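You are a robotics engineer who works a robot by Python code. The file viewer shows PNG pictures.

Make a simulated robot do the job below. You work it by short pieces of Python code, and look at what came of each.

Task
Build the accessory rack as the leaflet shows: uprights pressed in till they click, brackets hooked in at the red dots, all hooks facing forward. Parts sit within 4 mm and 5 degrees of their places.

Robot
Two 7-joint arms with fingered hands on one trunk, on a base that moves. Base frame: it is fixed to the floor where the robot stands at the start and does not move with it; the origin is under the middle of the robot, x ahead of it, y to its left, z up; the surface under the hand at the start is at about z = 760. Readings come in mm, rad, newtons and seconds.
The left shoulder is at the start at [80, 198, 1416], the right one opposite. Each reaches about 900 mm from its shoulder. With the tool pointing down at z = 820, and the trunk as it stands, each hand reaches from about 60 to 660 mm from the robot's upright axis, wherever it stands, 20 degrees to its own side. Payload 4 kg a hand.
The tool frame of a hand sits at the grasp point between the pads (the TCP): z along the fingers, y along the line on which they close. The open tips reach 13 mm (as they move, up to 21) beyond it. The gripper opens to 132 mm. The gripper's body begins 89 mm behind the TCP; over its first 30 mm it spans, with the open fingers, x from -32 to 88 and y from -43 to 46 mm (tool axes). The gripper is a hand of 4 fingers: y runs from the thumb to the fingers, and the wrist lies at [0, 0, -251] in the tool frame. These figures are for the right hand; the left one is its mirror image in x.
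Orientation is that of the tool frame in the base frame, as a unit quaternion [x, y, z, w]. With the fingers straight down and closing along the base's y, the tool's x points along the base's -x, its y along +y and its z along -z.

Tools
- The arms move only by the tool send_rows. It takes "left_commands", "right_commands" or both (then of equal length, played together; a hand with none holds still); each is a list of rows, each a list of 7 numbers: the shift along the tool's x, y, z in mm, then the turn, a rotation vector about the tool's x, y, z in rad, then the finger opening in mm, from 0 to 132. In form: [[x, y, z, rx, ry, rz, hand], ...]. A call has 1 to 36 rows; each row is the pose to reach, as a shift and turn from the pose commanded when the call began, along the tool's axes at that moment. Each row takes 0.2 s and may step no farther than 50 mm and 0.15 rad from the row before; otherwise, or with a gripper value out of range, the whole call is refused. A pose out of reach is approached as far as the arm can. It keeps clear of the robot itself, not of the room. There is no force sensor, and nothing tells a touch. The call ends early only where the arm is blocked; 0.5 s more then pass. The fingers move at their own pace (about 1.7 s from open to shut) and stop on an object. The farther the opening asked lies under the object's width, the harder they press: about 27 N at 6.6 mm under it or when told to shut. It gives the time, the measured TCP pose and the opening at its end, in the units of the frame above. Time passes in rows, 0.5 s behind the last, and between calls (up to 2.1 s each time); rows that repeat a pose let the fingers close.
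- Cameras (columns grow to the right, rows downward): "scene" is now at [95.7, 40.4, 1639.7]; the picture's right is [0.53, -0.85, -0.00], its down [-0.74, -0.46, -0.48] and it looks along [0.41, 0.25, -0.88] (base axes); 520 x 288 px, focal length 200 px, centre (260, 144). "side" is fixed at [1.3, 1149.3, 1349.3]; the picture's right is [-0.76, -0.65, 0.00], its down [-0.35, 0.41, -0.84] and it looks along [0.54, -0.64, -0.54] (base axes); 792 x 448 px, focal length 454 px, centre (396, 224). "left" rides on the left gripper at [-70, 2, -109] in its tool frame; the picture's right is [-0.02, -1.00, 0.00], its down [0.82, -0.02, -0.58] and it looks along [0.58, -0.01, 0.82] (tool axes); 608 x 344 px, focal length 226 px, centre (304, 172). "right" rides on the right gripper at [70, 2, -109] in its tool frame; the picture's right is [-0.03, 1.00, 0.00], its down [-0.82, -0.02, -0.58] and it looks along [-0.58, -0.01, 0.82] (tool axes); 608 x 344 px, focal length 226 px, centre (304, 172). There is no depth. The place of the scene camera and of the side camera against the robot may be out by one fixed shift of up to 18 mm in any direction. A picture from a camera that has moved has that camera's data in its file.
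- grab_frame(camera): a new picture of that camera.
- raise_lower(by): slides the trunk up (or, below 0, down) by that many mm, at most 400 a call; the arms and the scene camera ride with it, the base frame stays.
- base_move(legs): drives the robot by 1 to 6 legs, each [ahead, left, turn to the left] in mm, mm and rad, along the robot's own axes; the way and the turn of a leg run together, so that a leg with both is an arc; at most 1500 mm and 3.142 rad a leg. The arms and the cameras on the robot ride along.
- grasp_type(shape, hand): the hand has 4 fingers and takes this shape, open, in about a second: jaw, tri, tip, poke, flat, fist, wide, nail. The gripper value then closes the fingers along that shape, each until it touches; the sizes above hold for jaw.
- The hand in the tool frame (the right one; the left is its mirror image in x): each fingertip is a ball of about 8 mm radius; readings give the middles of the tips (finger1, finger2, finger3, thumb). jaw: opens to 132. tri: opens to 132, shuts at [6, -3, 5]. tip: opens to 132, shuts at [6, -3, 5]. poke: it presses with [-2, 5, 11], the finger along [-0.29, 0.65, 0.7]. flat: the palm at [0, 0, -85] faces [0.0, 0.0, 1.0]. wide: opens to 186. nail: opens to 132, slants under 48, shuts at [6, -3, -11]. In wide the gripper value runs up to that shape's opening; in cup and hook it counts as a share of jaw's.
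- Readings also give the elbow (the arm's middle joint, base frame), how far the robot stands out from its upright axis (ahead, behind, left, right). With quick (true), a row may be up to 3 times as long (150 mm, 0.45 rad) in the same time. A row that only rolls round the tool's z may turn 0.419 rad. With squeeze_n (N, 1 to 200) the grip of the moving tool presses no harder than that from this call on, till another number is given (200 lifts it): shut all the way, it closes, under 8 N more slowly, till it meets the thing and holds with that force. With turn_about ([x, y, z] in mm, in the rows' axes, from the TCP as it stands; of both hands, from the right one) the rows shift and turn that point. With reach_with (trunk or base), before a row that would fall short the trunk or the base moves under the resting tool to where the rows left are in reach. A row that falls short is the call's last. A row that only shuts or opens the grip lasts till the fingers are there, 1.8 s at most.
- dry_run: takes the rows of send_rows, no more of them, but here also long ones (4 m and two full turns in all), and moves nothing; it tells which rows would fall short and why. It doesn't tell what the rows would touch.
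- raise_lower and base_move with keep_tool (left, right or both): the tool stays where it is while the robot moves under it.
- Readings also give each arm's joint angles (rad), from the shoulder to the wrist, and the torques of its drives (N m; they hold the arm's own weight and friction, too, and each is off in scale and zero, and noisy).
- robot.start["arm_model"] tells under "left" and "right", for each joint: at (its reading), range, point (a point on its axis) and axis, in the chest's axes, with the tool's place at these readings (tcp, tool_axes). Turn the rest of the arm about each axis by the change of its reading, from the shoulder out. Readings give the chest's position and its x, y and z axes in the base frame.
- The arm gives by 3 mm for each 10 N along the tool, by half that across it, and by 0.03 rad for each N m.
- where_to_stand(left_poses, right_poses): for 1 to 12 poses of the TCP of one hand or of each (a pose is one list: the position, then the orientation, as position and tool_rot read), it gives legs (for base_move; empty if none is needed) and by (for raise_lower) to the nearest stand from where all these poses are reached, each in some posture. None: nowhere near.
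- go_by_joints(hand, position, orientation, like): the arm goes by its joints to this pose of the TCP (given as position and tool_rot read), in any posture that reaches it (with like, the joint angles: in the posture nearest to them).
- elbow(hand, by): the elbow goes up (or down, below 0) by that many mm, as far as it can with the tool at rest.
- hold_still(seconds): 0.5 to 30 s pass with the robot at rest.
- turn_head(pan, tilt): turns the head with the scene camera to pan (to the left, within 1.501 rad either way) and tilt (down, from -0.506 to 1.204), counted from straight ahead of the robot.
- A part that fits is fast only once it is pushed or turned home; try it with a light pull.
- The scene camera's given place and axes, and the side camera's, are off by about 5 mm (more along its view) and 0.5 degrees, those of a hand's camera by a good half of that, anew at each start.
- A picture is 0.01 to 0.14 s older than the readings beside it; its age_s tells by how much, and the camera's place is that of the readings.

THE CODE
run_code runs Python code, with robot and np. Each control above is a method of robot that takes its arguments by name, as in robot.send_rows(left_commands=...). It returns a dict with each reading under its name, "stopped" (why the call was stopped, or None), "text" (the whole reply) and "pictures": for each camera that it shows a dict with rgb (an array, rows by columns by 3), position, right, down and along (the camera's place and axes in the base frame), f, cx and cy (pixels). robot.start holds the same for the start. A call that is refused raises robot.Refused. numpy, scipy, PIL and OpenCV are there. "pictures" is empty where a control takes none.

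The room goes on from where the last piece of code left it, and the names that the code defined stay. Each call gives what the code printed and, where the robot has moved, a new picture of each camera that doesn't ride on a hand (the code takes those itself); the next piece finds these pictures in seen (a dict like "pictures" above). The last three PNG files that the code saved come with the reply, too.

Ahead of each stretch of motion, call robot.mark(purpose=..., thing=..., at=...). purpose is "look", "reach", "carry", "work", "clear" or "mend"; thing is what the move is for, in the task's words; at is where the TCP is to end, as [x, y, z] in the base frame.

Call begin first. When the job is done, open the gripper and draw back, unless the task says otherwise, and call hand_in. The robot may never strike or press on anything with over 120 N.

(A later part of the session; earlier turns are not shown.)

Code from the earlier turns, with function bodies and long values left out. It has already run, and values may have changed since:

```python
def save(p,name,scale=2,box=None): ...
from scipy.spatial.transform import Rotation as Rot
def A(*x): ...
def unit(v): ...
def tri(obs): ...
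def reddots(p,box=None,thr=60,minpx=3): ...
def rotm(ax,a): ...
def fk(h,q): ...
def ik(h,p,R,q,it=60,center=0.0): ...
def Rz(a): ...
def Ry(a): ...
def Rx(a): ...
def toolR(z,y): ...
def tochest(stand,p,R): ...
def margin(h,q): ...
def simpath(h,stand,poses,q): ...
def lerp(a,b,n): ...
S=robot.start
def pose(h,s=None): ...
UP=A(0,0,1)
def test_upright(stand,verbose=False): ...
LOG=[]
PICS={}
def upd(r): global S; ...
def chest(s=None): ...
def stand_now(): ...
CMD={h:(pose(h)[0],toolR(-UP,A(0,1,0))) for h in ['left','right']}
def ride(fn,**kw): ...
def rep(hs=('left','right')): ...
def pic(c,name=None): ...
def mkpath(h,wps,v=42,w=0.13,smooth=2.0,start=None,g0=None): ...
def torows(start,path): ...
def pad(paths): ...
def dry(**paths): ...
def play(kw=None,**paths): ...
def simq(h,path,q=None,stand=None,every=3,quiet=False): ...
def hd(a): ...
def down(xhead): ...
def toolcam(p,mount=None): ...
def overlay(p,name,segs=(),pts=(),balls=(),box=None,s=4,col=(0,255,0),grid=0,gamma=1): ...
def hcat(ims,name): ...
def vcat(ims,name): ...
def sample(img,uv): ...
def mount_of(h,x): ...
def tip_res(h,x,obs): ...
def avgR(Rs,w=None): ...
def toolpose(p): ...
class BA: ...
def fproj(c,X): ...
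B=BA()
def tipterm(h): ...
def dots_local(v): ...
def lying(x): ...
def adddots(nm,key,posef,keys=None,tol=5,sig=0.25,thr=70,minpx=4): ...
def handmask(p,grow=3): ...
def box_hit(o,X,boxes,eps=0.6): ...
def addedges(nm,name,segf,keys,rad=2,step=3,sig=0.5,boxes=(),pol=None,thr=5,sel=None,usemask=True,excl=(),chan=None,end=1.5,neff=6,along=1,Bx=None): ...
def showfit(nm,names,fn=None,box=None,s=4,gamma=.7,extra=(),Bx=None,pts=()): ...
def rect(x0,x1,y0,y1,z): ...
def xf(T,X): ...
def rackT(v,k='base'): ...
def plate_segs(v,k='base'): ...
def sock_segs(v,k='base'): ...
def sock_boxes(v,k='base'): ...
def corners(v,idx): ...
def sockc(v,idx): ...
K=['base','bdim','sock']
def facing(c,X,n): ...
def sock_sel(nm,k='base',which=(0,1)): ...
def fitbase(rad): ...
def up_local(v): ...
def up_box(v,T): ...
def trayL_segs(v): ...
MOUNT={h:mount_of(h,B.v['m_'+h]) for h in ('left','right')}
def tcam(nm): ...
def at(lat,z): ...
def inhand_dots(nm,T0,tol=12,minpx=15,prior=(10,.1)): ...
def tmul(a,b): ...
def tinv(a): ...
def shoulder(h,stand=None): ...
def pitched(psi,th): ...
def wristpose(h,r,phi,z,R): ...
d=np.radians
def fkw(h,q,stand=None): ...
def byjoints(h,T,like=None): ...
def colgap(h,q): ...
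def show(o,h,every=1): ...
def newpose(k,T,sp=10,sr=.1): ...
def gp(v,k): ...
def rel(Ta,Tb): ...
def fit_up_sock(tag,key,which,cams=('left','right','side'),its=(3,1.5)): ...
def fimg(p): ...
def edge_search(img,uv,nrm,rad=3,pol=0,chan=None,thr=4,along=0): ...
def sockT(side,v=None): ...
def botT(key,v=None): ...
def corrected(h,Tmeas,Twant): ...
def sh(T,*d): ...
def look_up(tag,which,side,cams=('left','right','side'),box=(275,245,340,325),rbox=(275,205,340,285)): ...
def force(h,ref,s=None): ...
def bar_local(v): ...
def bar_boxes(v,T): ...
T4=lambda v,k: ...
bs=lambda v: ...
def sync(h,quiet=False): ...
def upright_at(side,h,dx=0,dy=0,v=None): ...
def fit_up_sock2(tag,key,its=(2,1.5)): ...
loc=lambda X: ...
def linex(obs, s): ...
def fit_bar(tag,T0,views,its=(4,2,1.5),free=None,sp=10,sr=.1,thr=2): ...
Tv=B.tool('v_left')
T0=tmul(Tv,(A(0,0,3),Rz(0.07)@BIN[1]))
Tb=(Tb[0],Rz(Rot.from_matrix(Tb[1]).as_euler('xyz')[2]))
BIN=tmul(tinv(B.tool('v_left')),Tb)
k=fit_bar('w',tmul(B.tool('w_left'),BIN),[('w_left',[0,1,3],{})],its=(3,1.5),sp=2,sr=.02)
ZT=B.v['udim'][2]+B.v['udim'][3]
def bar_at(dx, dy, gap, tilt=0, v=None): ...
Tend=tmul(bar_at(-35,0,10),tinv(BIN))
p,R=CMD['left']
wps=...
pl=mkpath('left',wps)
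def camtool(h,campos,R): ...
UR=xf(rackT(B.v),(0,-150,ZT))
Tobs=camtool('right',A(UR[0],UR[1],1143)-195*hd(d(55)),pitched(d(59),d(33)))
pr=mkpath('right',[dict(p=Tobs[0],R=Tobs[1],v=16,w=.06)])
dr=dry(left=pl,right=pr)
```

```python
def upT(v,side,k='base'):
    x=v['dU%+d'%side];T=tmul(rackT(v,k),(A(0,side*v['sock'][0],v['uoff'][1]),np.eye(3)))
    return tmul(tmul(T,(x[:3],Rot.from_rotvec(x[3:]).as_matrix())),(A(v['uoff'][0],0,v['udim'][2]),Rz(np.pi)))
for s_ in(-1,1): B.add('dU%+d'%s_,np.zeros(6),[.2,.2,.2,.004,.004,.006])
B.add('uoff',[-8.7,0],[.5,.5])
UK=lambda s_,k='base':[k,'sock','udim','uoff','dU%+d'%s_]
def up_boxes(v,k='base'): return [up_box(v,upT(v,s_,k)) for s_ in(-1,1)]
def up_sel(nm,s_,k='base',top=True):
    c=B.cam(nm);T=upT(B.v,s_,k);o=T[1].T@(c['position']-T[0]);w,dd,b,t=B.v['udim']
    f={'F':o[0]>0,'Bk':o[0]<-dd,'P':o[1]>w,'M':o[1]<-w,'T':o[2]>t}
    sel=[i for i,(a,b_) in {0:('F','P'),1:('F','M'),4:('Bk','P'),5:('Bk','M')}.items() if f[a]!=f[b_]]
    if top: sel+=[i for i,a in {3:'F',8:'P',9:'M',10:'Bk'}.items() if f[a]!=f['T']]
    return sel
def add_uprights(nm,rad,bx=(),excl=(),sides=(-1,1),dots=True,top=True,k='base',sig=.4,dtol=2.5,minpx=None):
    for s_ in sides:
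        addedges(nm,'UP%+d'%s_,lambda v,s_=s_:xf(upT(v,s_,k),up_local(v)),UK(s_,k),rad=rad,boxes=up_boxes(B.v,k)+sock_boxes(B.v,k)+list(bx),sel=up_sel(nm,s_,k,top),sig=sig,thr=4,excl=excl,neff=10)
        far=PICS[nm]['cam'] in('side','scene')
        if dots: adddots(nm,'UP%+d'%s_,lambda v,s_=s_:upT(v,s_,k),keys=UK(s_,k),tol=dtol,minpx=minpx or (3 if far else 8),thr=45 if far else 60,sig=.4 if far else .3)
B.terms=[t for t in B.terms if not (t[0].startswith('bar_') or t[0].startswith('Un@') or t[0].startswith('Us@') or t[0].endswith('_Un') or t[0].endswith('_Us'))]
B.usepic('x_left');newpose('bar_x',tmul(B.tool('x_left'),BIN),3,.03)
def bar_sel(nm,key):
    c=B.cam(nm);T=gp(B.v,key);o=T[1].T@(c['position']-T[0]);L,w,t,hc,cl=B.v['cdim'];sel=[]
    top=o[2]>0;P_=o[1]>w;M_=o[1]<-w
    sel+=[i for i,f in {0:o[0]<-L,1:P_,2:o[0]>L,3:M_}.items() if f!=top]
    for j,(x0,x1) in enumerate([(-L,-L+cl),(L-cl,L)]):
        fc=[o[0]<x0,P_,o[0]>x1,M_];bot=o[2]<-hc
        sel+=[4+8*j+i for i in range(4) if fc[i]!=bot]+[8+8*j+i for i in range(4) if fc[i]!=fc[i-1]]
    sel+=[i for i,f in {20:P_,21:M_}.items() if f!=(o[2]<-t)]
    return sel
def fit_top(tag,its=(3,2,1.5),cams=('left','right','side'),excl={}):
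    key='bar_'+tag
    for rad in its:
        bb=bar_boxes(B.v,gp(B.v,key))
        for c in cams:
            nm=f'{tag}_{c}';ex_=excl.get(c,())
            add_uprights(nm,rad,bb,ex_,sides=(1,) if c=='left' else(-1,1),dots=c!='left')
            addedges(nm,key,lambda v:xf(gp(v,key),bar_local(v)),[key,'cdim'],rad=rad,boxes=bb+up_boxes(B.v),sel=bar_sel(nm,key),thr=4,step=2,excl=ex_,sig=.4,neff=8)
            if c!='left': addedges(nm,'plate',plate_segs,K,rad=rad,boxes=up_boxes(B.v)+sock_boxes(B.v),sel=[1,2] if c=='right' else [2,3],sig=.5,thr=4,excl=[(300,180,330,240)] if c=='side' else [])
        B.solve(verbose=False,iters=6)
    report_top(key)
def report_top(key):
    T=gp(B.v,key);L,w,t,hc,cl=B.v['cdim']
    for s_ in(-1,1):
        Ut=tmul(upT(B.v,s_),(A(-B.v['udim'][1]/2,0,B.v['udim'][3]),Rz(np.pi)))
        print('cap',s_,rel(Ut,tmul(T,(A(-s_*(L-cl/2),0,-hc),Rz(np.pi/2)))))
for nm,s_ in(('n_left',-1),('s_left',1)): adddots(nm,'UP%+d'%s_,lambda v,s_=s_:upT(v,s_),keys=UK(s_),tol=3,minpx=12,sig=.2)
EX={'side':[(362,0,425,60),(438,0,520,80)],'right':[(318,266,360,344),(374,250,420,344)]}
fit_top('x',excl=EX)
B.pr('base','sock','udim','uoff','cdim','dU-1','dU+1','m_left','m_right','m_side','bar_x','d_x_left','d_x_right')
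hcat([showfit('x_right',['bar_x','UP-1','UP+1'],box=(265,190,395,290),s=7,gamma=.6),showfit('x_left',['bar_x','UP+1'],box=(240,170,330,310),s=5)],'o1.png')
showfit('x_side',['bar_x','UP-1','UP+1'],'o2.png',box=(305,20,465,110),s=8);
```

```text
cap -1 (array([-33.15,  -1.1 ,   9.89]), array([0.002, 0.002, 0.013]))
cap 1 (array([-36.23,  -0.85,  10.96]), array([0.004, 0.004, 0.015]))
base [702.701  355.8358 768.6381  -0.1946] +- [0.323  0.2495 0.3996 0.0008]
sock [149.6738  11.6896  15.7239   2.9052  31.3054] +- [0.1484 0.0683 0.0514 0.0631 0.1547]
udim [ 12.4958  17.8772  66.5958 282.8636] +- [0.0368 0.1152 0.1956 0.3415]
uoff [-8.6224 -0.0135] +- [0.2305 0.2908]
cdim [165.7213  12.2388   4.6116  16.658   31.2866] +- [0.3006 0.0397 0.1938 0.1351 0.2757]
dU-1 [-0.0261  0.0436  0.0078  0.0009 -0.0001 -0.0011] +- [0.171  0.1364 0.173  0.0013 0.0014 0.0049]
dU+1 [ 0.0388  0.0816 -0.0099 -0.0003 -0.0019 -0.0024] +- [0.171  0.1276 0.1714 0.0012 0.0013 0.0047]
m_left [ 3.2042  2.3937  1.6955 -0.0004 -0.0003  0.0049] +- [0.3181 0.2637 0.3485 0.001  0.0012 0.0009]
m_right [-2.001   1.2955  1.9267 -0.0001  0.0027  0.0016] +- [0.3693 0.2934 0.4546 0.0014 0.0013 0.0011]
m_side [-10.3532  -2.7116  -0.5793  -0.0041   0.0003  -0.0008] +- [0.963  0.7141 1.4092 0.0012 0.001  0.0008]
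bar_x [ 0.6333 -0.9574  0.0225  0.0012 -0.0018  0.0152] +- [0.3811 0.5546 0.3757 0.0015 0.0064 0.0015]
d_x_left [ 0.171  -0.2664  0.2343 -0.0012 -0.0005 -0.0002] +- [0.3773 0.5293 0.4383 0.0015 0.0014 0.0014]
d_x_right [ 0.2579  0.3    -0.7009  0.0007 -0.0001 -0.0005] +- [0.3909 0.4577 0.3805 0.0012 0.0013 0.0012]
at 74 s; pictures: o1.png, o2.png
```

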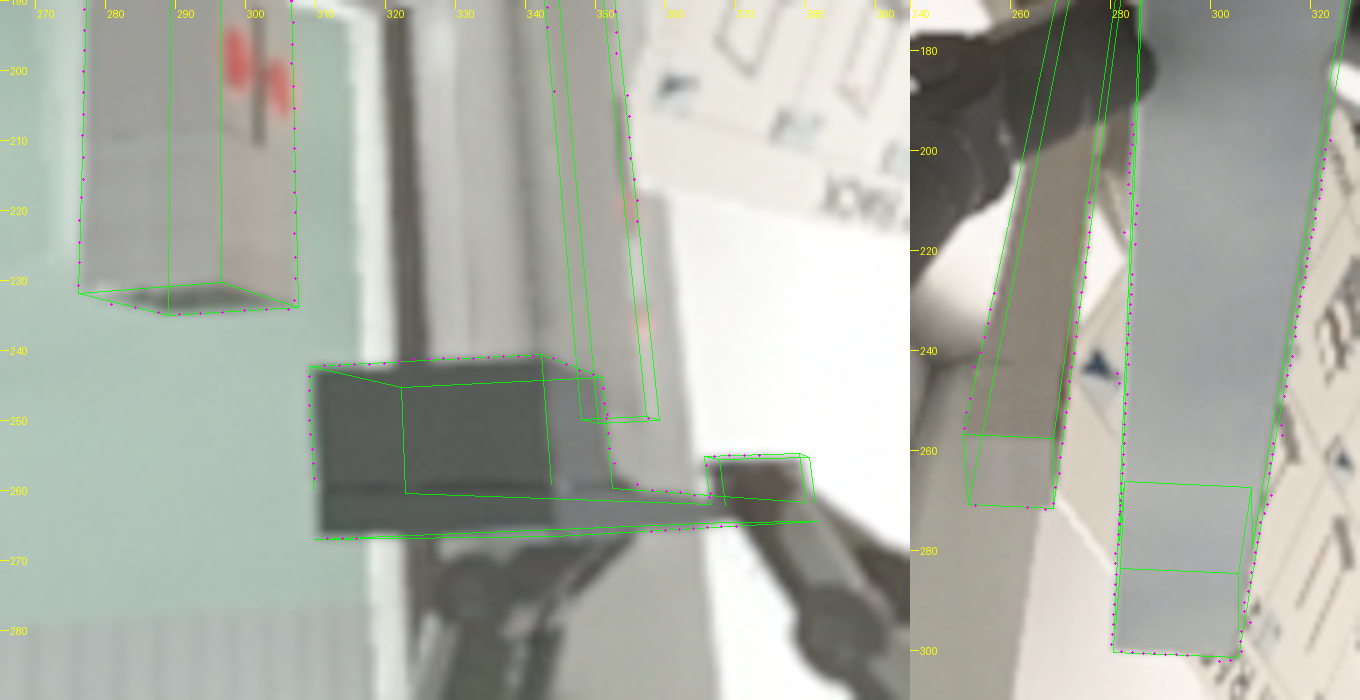

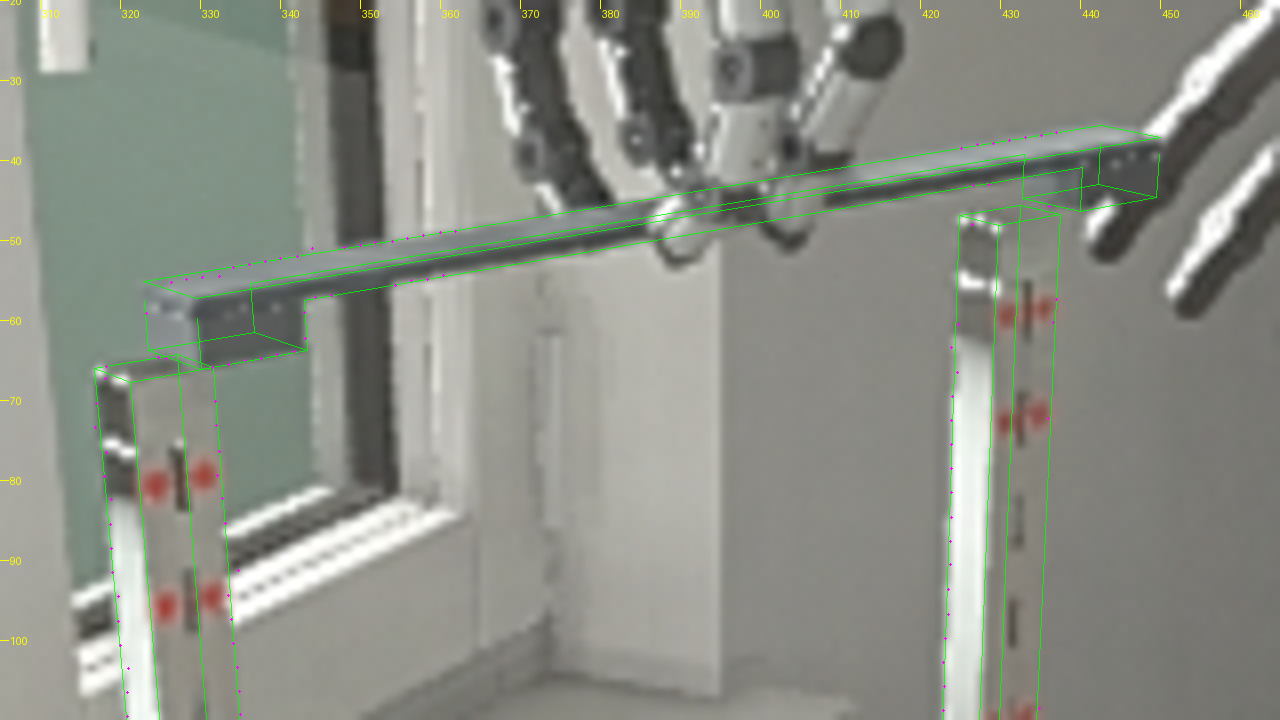

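```python
def topc(s_): return xf(upT(B.v,s_),(-B.v['udim'][1]/2,0,B.v['udim'][3]))
def bar_target(gr,gl):
    a=topc(-1)+UP*gr;b=topc(1)+UP*gl;x=unit(a-b);y=unit(np.cross(UP,x));z=np.cross(x,y)
    return (a+b)/2+z*B.v['cdim'][3],np.c_[x,y,z]
Tn=corrected('left',gp(B.v,'bar_x'),bar_target(2.5,6))
play(left=mkpath('left',[dict(p=Tn[0]+A(0,0,4),R=Tn[1],v=10),dict(p=Tn[0],v=3)],smooth=1.5));rep(['left'])
def look_top(tag,Tprev_bar,Tprev_tool,excl):
    for c in('left','right','side'): pic(c,tag+'_'+c)
    B.usepic(tag+'_left');newpose('bar_'+tag,tmul(B.tool(tag+'_left'),tmul(tinv(Tprev_tool),Tprev_bar)),3,.03)
    fit_top(tag,its=(2,1.5),excl=excl)
    hcat([overlay(B.cam(tag+'_right'),None,box=(265,205,375,275),s=6,gamma=.6),showfit(tag+'_right',['bar_'+tag,'UP-1','UP+1'],box=(265,205,375,275),s=6,gamma=.6)],'o1.png')
    showfit(tag+'_side',['bar_'+tag,'UP-1','UP+1'],'o2.png',box=(305,25,455,95),s=8)
EX={'side':[(352,0,412,62),(440,0,520,80)],'right':[(290,258,400,344)]}
look_top('y',gp(B.v,'bar_x'),B.tool('x_left'),EX)
```

```text
left at [ 702.6  358.4 1139.3] off [-0.2  0.7 -0.1] rot off [ 0.     0.005 -0.002] w 26.1 q [-0.01  0.12  1.46  0.41  1.09 -2.63  0.73]
t 75.7 stand [ 204.6     34.5      0.245 1429.7  ]
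cap -1 (array([-0.47,  0.55,  2.38]), array([0.007, 0.012, 0.008]))
cap 1 (array([-1.54,  0.97,  5.07]), array([0.009, 0.014, 0.01 ]))
at 76 s; pictures: scene, side, o1.png, o2.png
```

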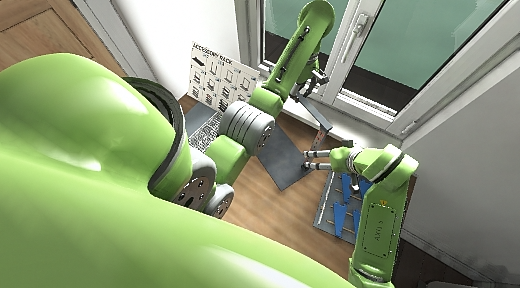

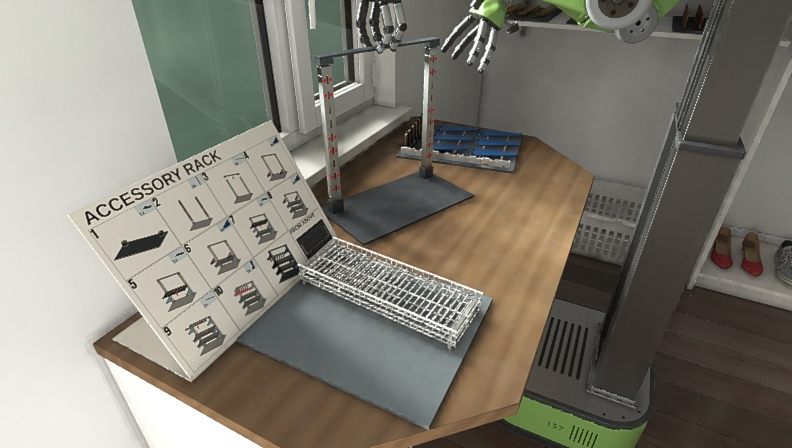

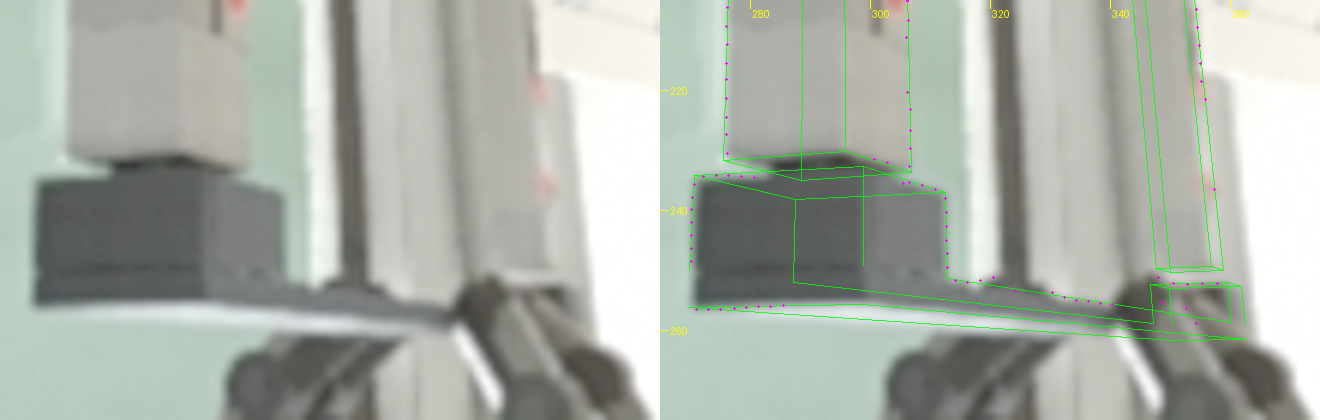

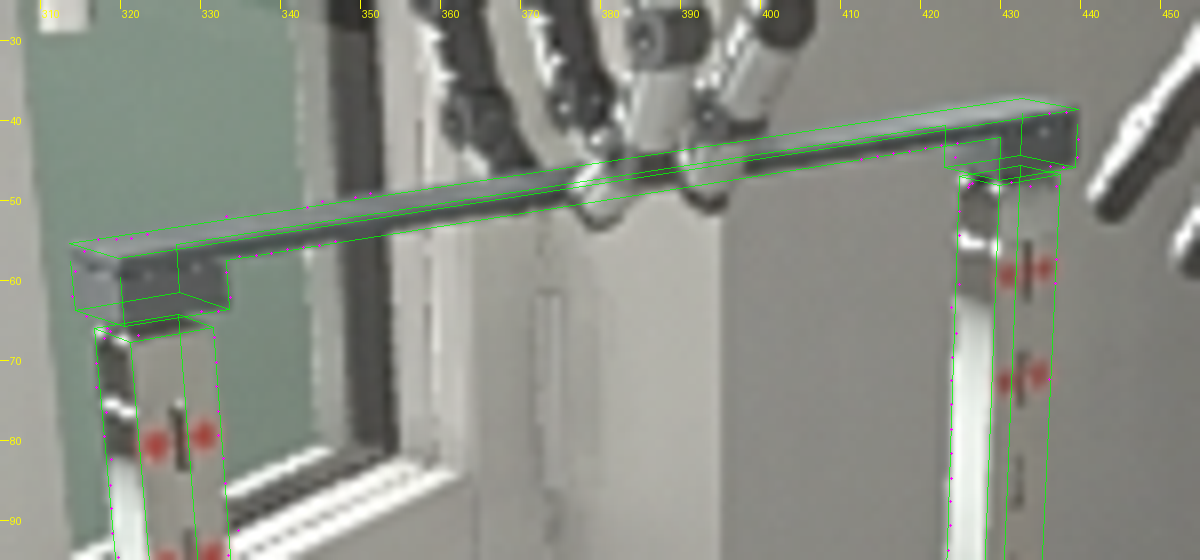

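```python
REFS=LOG[-1]
Ta=corrected('left',gp(B.v,'bar_y'),bar_target(1.5,5));Tb_=corrected('left',gp(B.v,'bar_y'),bar_target(-2,1.6))
play(left=[(Ta[0],Ta[1],0),(Ta[0],Ta[1],0),((Ta[0]+Tb_[0])/2,Tb_[1],0),(Tb_[0],Tb_[1],0)]);rep(['left']);print('F',force('left',REFS),A(S['left_joint torques'])-A(REFS['left_joint torques']))
look_top('z',gp(B.v,'bar_y'),B.tool('y_left'),EX)
```

```text
left at [ 703.7  357.6 1136.7] off [0.3 0.9 1.2] rot off [-0.003  0.005  0.002] w 26.1 q [-0.01  0.11  1.45  0.44  1.07 -2.62  0.71]
t 76.8 stand [ 204.6     34.5      0.245 1429.6  ]
F [-3.  -1.1  1. ] [ 0.03  0.92 -0.23  0.05 -0.09  0.18 -0.07]
cap -1 (array([ 1.48,  0.31, -0.72]), array([ 0.008, -0.009,  0.01 ]))
cap 1 (array([0.02, 0.58, 2.17]), array([ 0.009, -0.007,  0.013]))
at 77 s; pictures: scene, side, o1.png, o2.png
```

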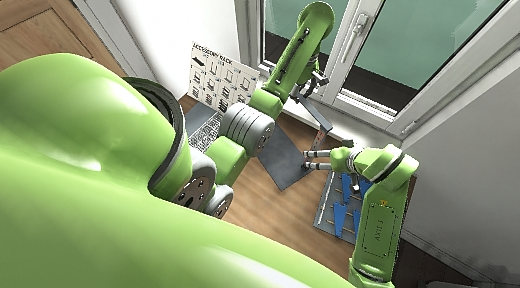

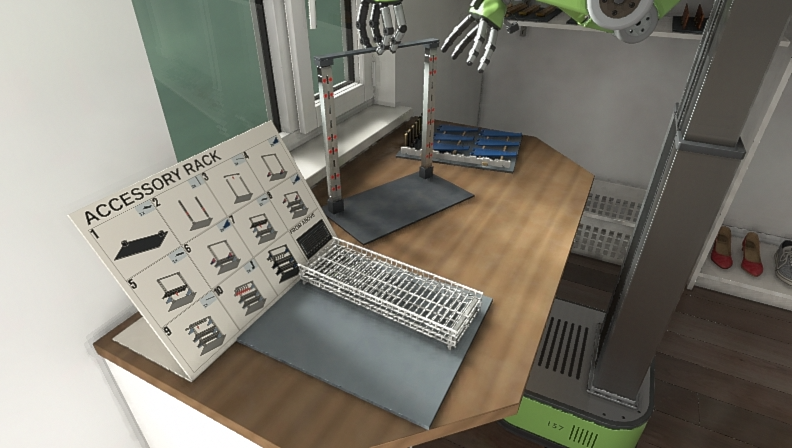

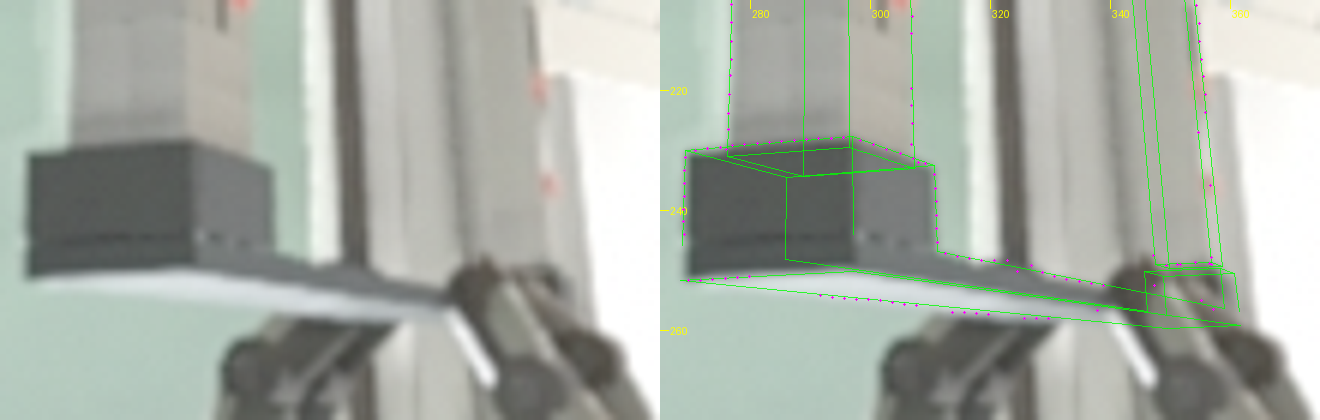

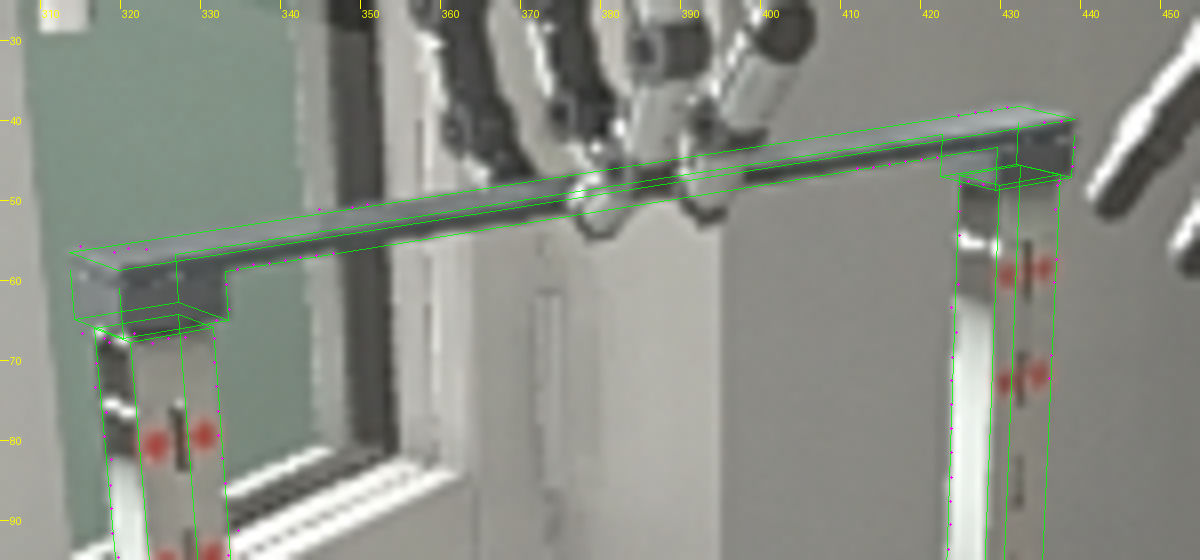

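```python
RR=rackT(B.v)[1];uR,vR=RR[:,0],RR[:,1]
def about(T,c,Rw,dp=(0,0,0)): return Rw@(T[0]-c)+c+A(dp),Rw@T[1]
cL=topc(1);T0=CMD['left']
pl=[(*about(T0,cL,Rz(-0.008*t),-0.3*t*vR-UP*0.6*t),0) for t in(.35,.7,1)]
play(left=pl);rep(['left']);print('F',force('left',REFS),A(S['left_joint torques'])-A(REFS['left_joint torques']))
look_top('aa',gp(B.v,'bar_z'),B.tool('z_left'),EX)
```

```text
left at [ 702.   356.3 1134.9] off [-0.2 -0.3  0. ] rot off [ 0.004 -0.003  0.004] w 25.9 q [-0.01  0.09  1.46  0.45  1.07 -2.61  0.7 ]
t 77.5 stand [ 204.5     34.5      0.245 1429.7  ]
F [-2.  -0.8  1.4] [ 0.    0.53 -0.47 -0.45 -0.09  0.1  -0.08]
cap -1 (array([-0.4 , -0.08, -2.42]), array([ 0.012, -0.01 ,  0.005]))
cap 1 (array([-0.42, -0.02,  1.8 ]), array([ 0.014, -0.008,  0.009]))
at 78 s; pictures: scene, side, o1.png, o2.png
```

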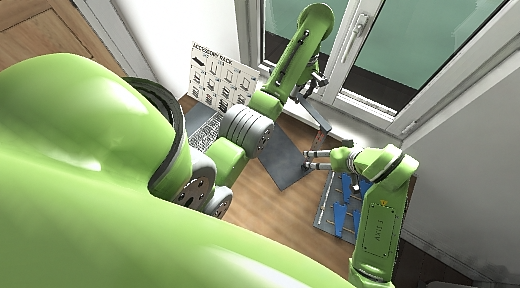

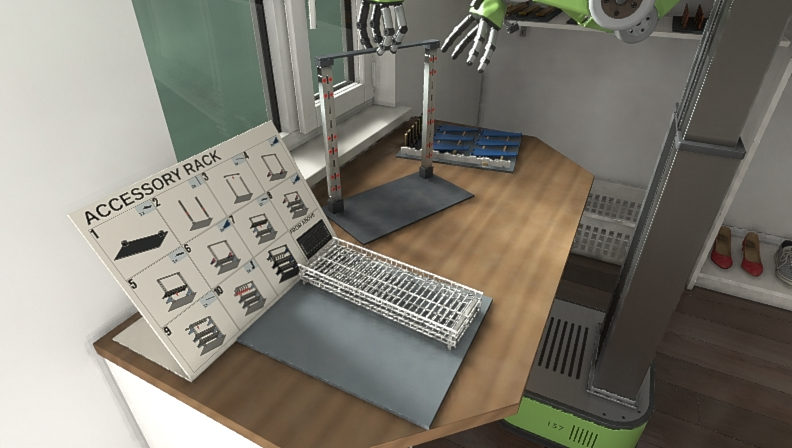

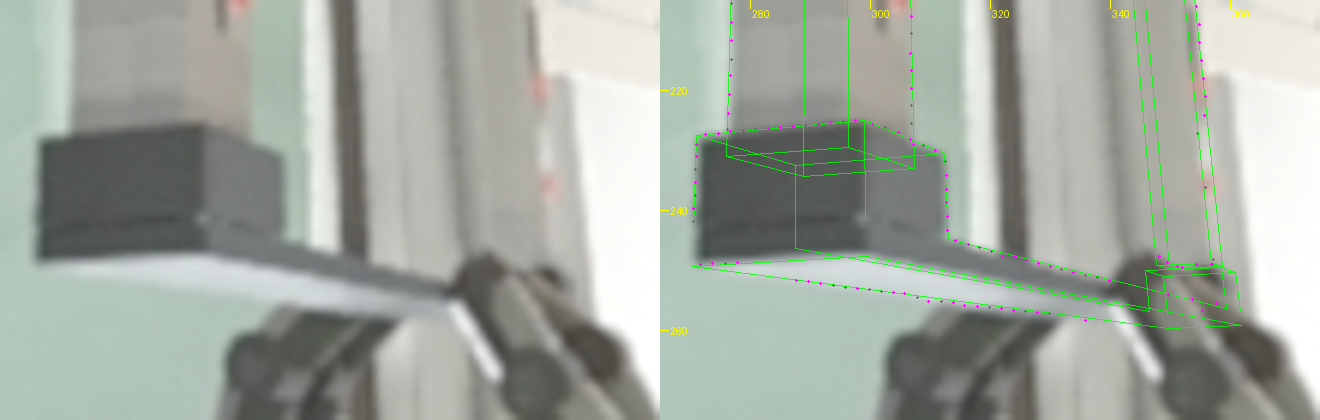

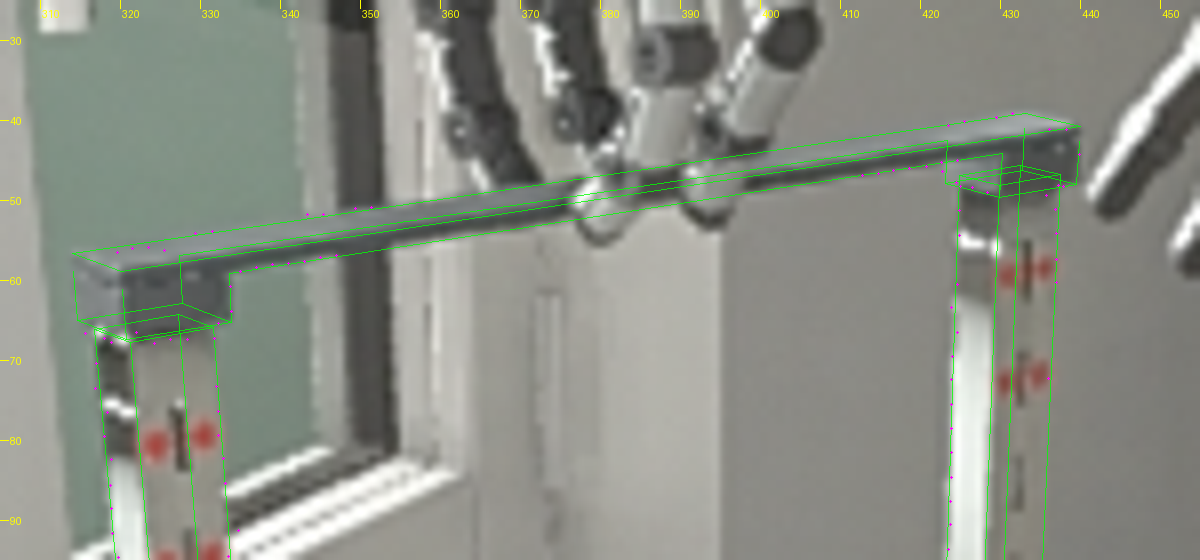

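```python
T0=CMD['left'];cC=T0[0].copy()
pl=[(*about(T0,cC,rotm(uR,-0.012*t),0.25*uR*min(1,2*t)-UP*4*t),0) for t in(.33,.66,1)]
play(left=pl);rep(['left']);print('F',force('left',REFS),A(S['left_joint torques'])-A(REFS['left_joint torques']))
look_top('ab',gp(B.v,'bar_aa'),B.tool('aa_left'),EX)
```

```text
left at [ 702.6  356.2 1130.4] off [ 0.1 -0.4 -0.5] rot off [ 0.003 -0.     0.007] w 26.1 q [-0.01  0.09  1.44  0.46  1.07 -2.6   0.69]
t 78.4 stand [ 204.3     34.4      0.245 1429.7  ]
F [-1.9  0.4  0.6] [-0.59  0.16  0.04  0.07  0.09  0.38 -0.09]
cap -1 (array([ 0.67,  0.51, -7.42]), array([ 0.007, -0.001,  0.009]))
cap 1 (array([-0.36,  0.6 , -4.76]), array([0.009, 0.   , 0.014]))
at 78 s; pictures: scene, side, o1.png, o2.png
```

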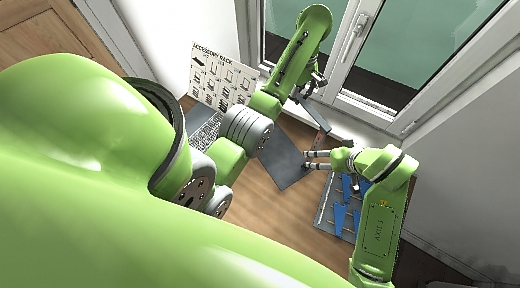

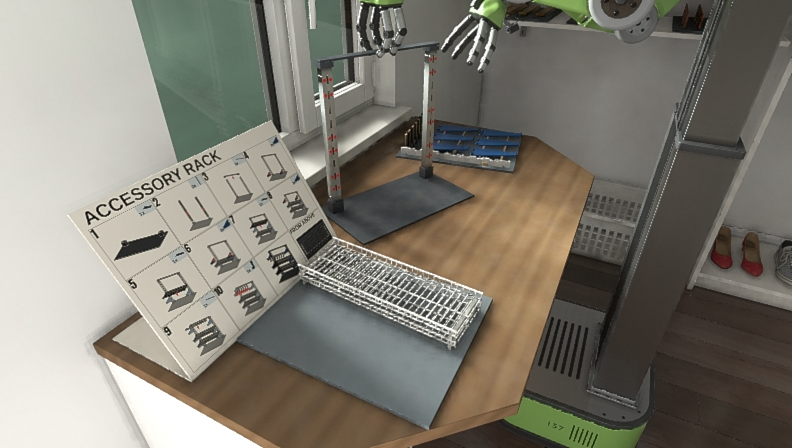

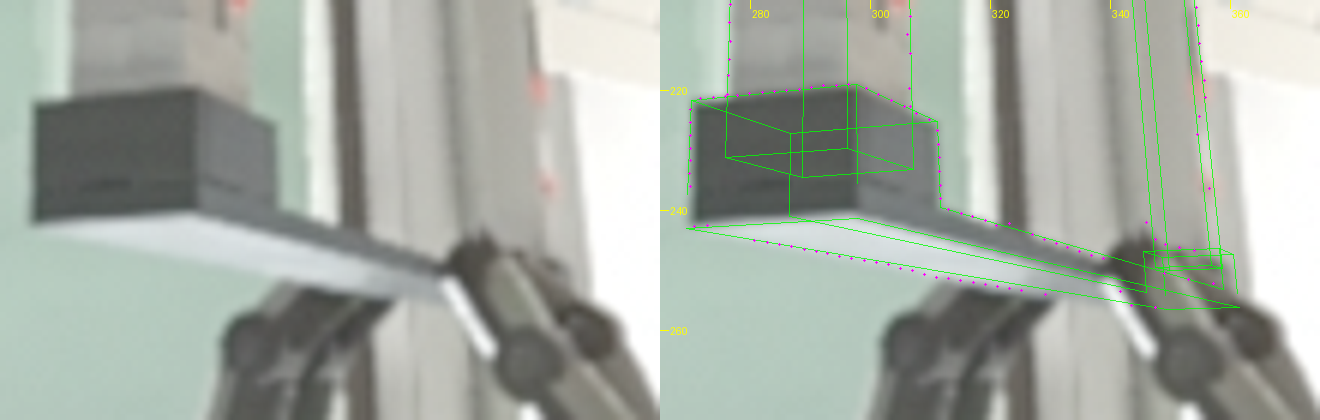

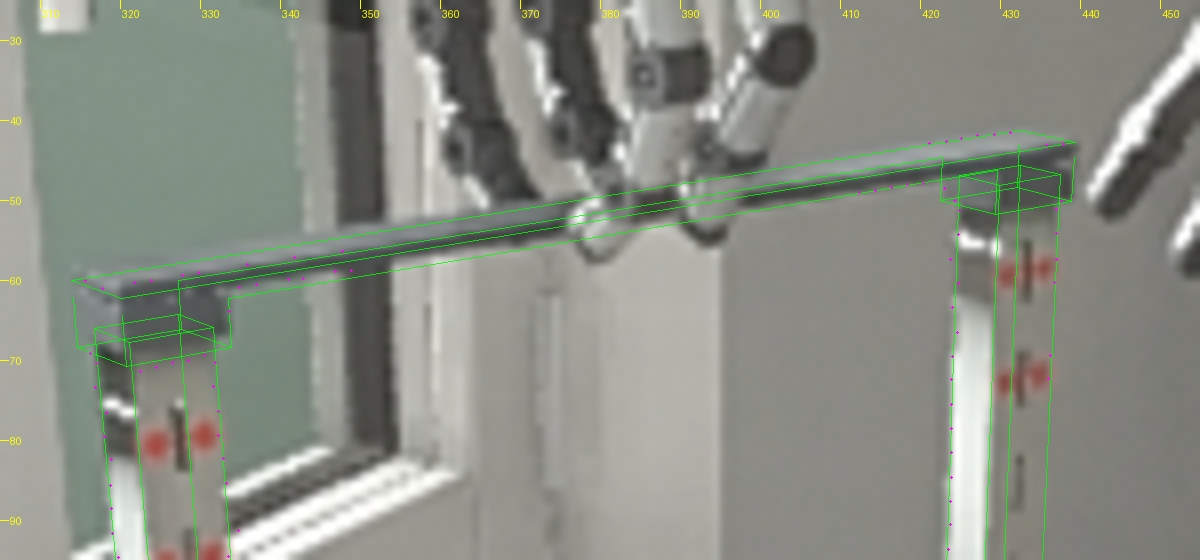

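```python
robot.mark(purpose='work',thing='top bar',at=[702,356,1124])
T0=CMD['left'];cC=T0[0].copy()
pl=[(*about(T0,cC,rotm(uR,-0.006*min(1,1.5*t)),-UP*10*t),0) for t in(.25,.5,.75,1)]
play(left=pl);F=force('left',REFS);print(F,S['left_position'],CMD['left'][0])
for i in range(2):
    if F[2]<17:
        p,R=CMD['left'];dz=min(4,(21-F[2])/2.2);play(left=[(p-UP*dz/2,R,0),(p-UP*dz,R,0)]);F=force('left',REFS);print(F,S['left_position'],CMD['left'][0])
look_top('ac',gp(B.v,'bar_ab'),B.tool('ab_left'),EX);print(rel(B.tool('ac_left'),gp(B.v,'bar_ac')));save(PICS['ac_left'],'l.png',2)
```

```text
[-2.   0.6  5.9] [700.5, 356.3, 1123.6] [ 702.461  356.601 1120.86 ]
[-4.8  1.2 12.3] [700.8, 356.3, 1123.1] [ 702.461  356.601 1116.86 ]
[-5.5  1.1 18.8] [702.0, 356.6, 1122.4] [ 702.461  356.601 1112.906]
cap -1 (array([ -0.47,  -0.43, -15.81]), array([0.004, 0.024, 0.005]))
cap 1 (array([ -0.09,  -0.02, -14.28]), array([0.005, 0.026, 0.01 ]))
(array([-0.98,  1.09,  0.98]), array([ 0.084, -3.127, -0.071]))
at 81 s; pictures: scene, side, o1.png, o2.png, l.png
```

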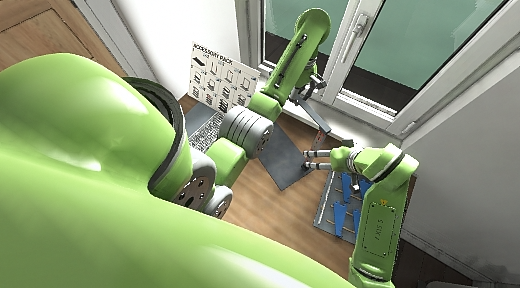

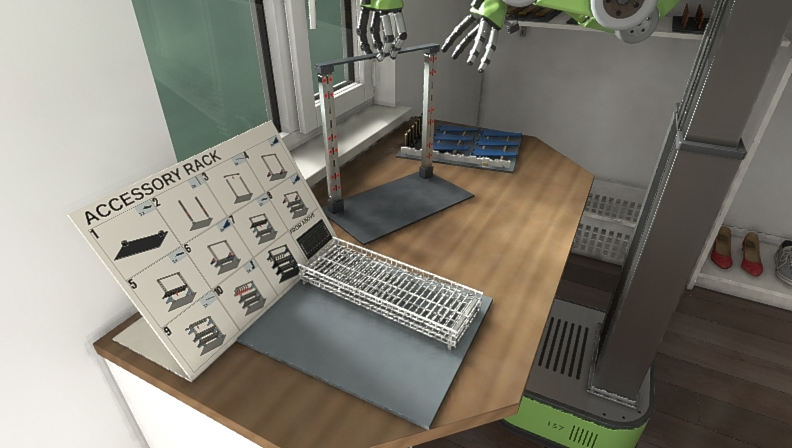

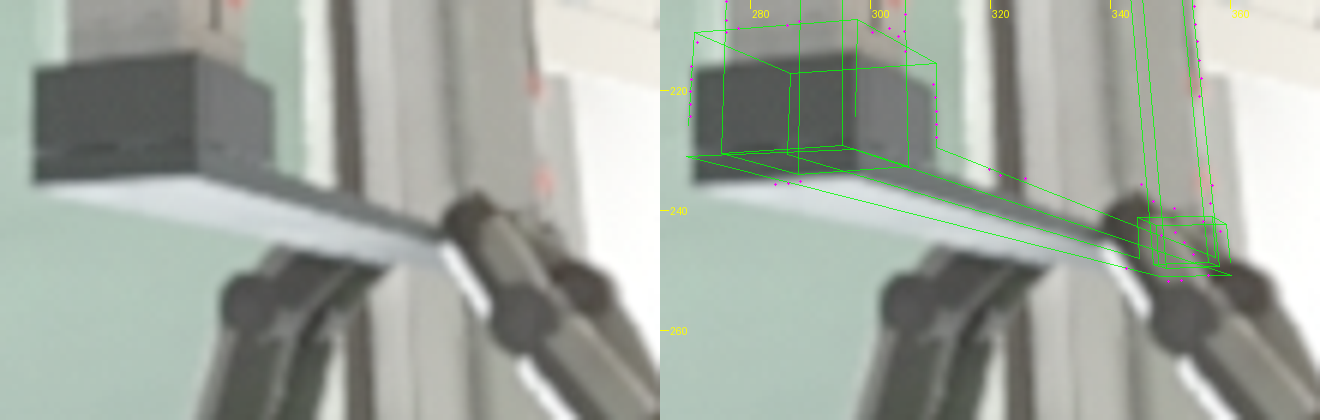

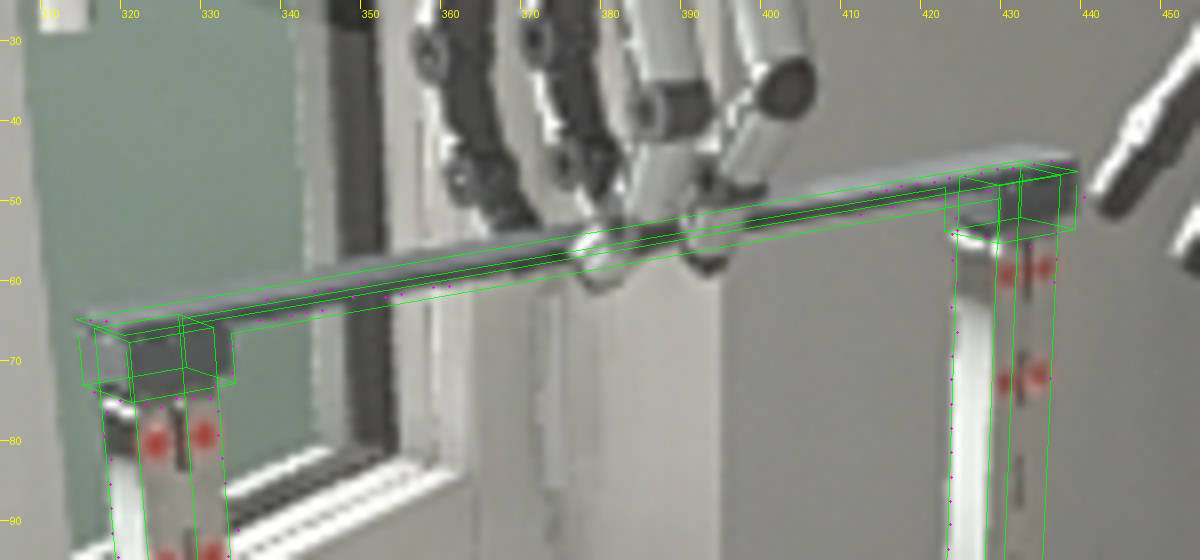

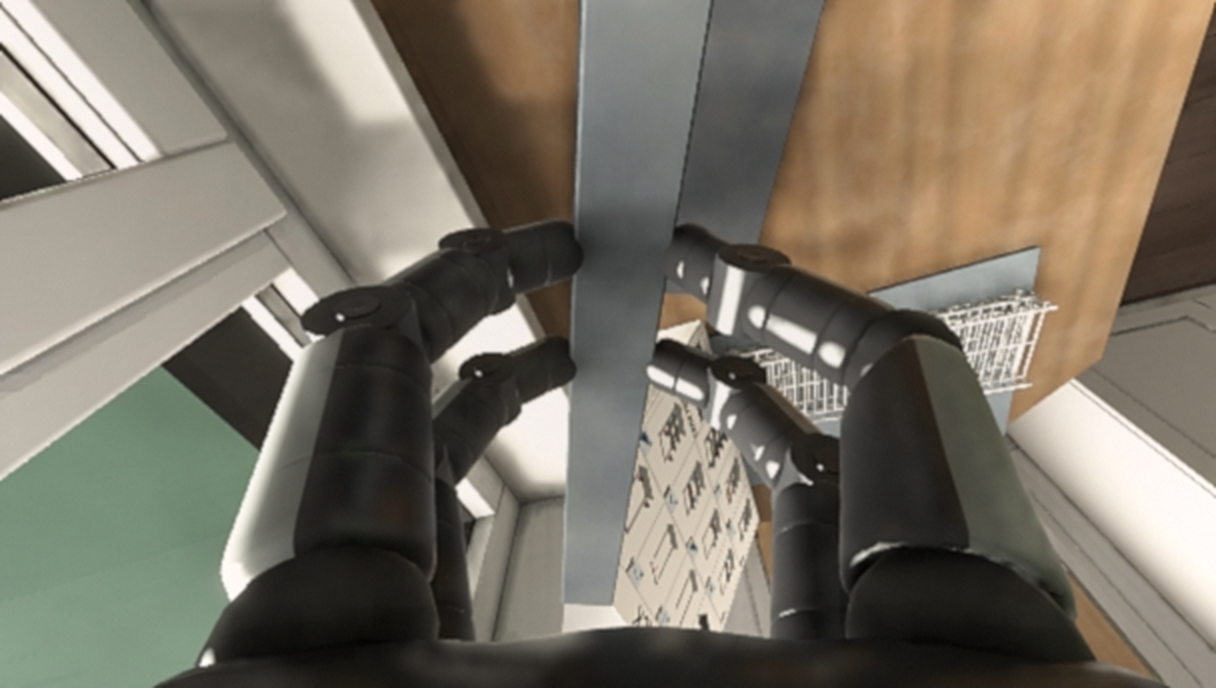

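```python
B.terms=[t for t in B.terms if not ('@ac_' in t[0] or t[0].startswith('dots_ac_'))]
for c in('left','right'): B.v['d_ac_'+c][:]=0
newpose('bar_ac',bar_target(-12,-12),2,.02);fit_top('ac',its=(2,1.5),excl=EX);print(rel(B.tool('ac_left'),gp(B.v,'bar_ac')))
p,R=CMD['left'];zc=1122.6+2.8
play(left=mkpath('left',[dict(p=A(p[0],p[1],zc),v=6)],smooth=1));print('pull',force('left',REFS),S['left_position'],CMD['left'][0])
for c in('left','right','side'): pic(c,'ad_'+c)
newpose('bar_ad',bar_target(-11.5,-11.5),2,.02);fit_top('ad',its=(3,1.5),excl=EX);print(rel(B.tool('ad_left'),gp(B.v,'bar_ad')))
hcat([showfit(t+'_right',['bar_'+t,'UP-1','UP+1'],box=(265,200,375,270),s=6,gamma=.6) for t in('ac','ad')],'o1.png');
```

```text
cap -1 (array([  0.03,   0.1 , -12.05]), array([-0.002, -0.005,  0.005]))
cap 1 (array([  0.54,   0.06, -12.24]), array([-0.001, -0.004,  0.01 ]))
(array([-0.82,  1.11, -0.14]), array([ 0.084, -3.135, -0.025]))
pull [-0.5 -0.1  0.1] [701.1, 356.5, 1125.1] [ 702.461  356.601 1125.4  ]
cap -1 (array([  0.26,  -0.16, -10.03]), array([-0.007,  0.005,  0.007]))
cap 1 (array([ -0.03,  -0.13, -11.73]), array([-0.006,  0.007,  0.015]))
(array([-1.09,  1.19,  1.08]), array([ 0.081, -3.134, -0.03 ]))
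at 82 s; pictures: scene, side, o1.png
```

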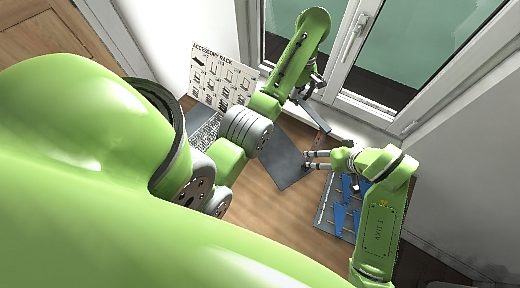

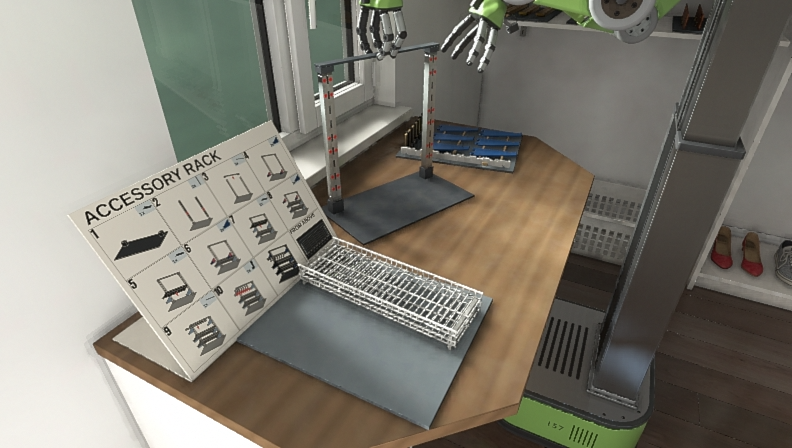

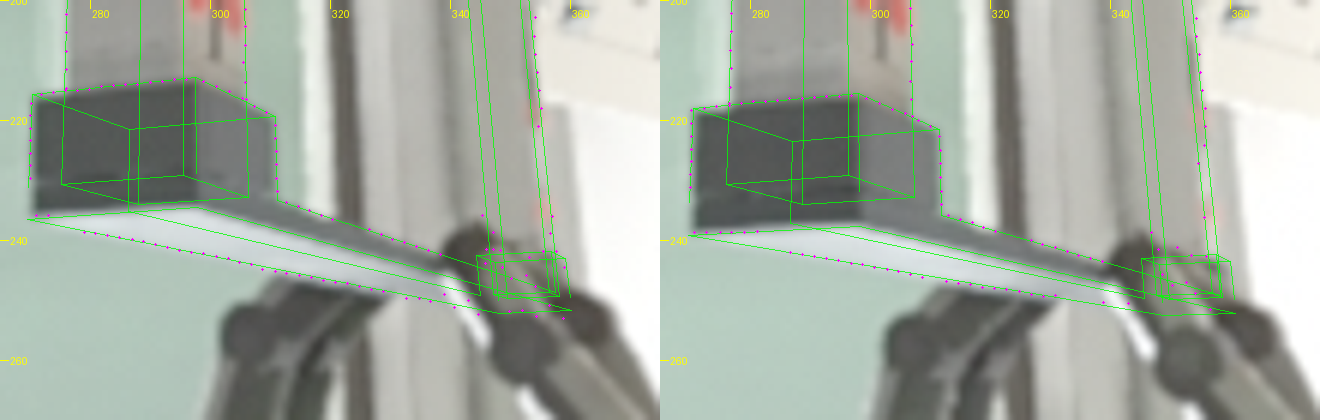

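```python
p,R=CMD['left'];p=p+0.8*uR
play(left=mkpath('left',[dict(p=A(p[0],p[1],1112),v=7),dict(p=A(p[0],p[1],1104.5),v=4)],smooth=1));print('press',force('left',REFS),S['left_position'],CMD['left'][0],S['left_gripper_width'])
pic('left','ae_left')
play(left=mkpath('left',[dict(p=A(p[0],p[1],1125.6)-0.8*uR,v=8)],smooth=1));print('pull',force('left',REFS),S['left_position'],CMD['left'][0])
for c in('left','right','side'): pic(c,'af_'+c)
newpose('bar_af',bar_target(-11,-11),2,.02);fit_top('af',its=(3,1.5),excl=EX);print(rel(B.tool('af_left'),gp(B.v,'bar_af')))
hcat([showfit(t+'_right',['bar_'+t,'UP-1','UP+1'],box=(265,200,375,270),s=6,gamma=.6) for t in('ac','af')],'o1.png');
```

```text
press [-1.   0.5  0.6] [702.1, 358.1, 1104.4] [ 703.246  356.447 1104.5  ] 13.5
pull [-3.4 -1.7  0.7] [702.5, 355.9, 1125.6] [ 702.461  356.601 1125.6  ]
cap -1 (array([  2.57,   5.17, -11.34]), array([ 0.003, -0.019,  0.029]))
cap 1 (array([ -4.41,   5.02, -10.1 ]), array([ 0.004, -0.017,  0.037]))
(array([ 4.55, -0.06,  0.81]), array([ 0.04 , -3.127,  0.009]))
at 85 s; pictures: scene, side, o1.png
```

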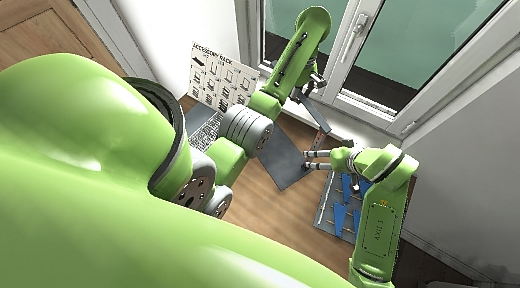

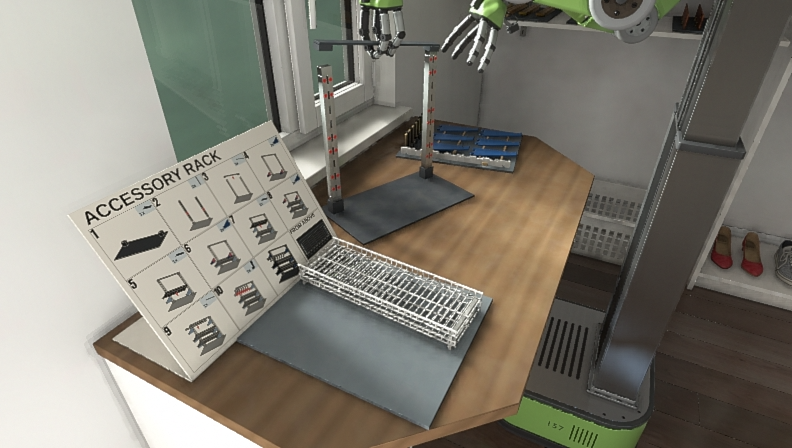

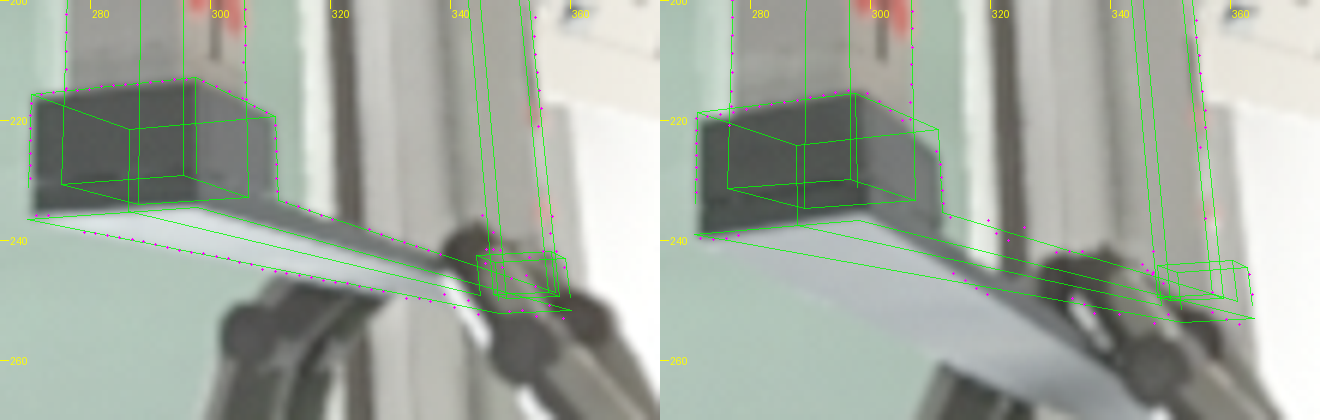

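```python
B.terms=[t for t in B.terms if not ('@af_' in t[0] or t[0].startswith('dots_af_'))]
for c in('left','right'): B.v['d_af_'+c][:]=0
B.solve(verbose=False,iters=5)
print(S['left_gripper_width'],S['left_fingertips'])
save(PICS['af_left'],'l.png',2)
overlay(B.cam('af_side'),'o2.png',box=(305,10,455,95),s=8,grid=10)
hcat([overlay(B.cam('af_right'),None,box=(260,195,400,325),s=5,gamma=.6,grid=10),overlay(B.cam('ae_left'),None,box=(220,80,400,320),s=3,gamma=.6)],'o1.png');
```

```text
7.0 [[-17.8, 0.7, 1.4], [18.4, 6.1, 3.8], [18.3, -3.5, 3.1], [-18.8, -9.9, 2.6]]
at 85 s; pictures: l.png, o2.png, o1.png
```

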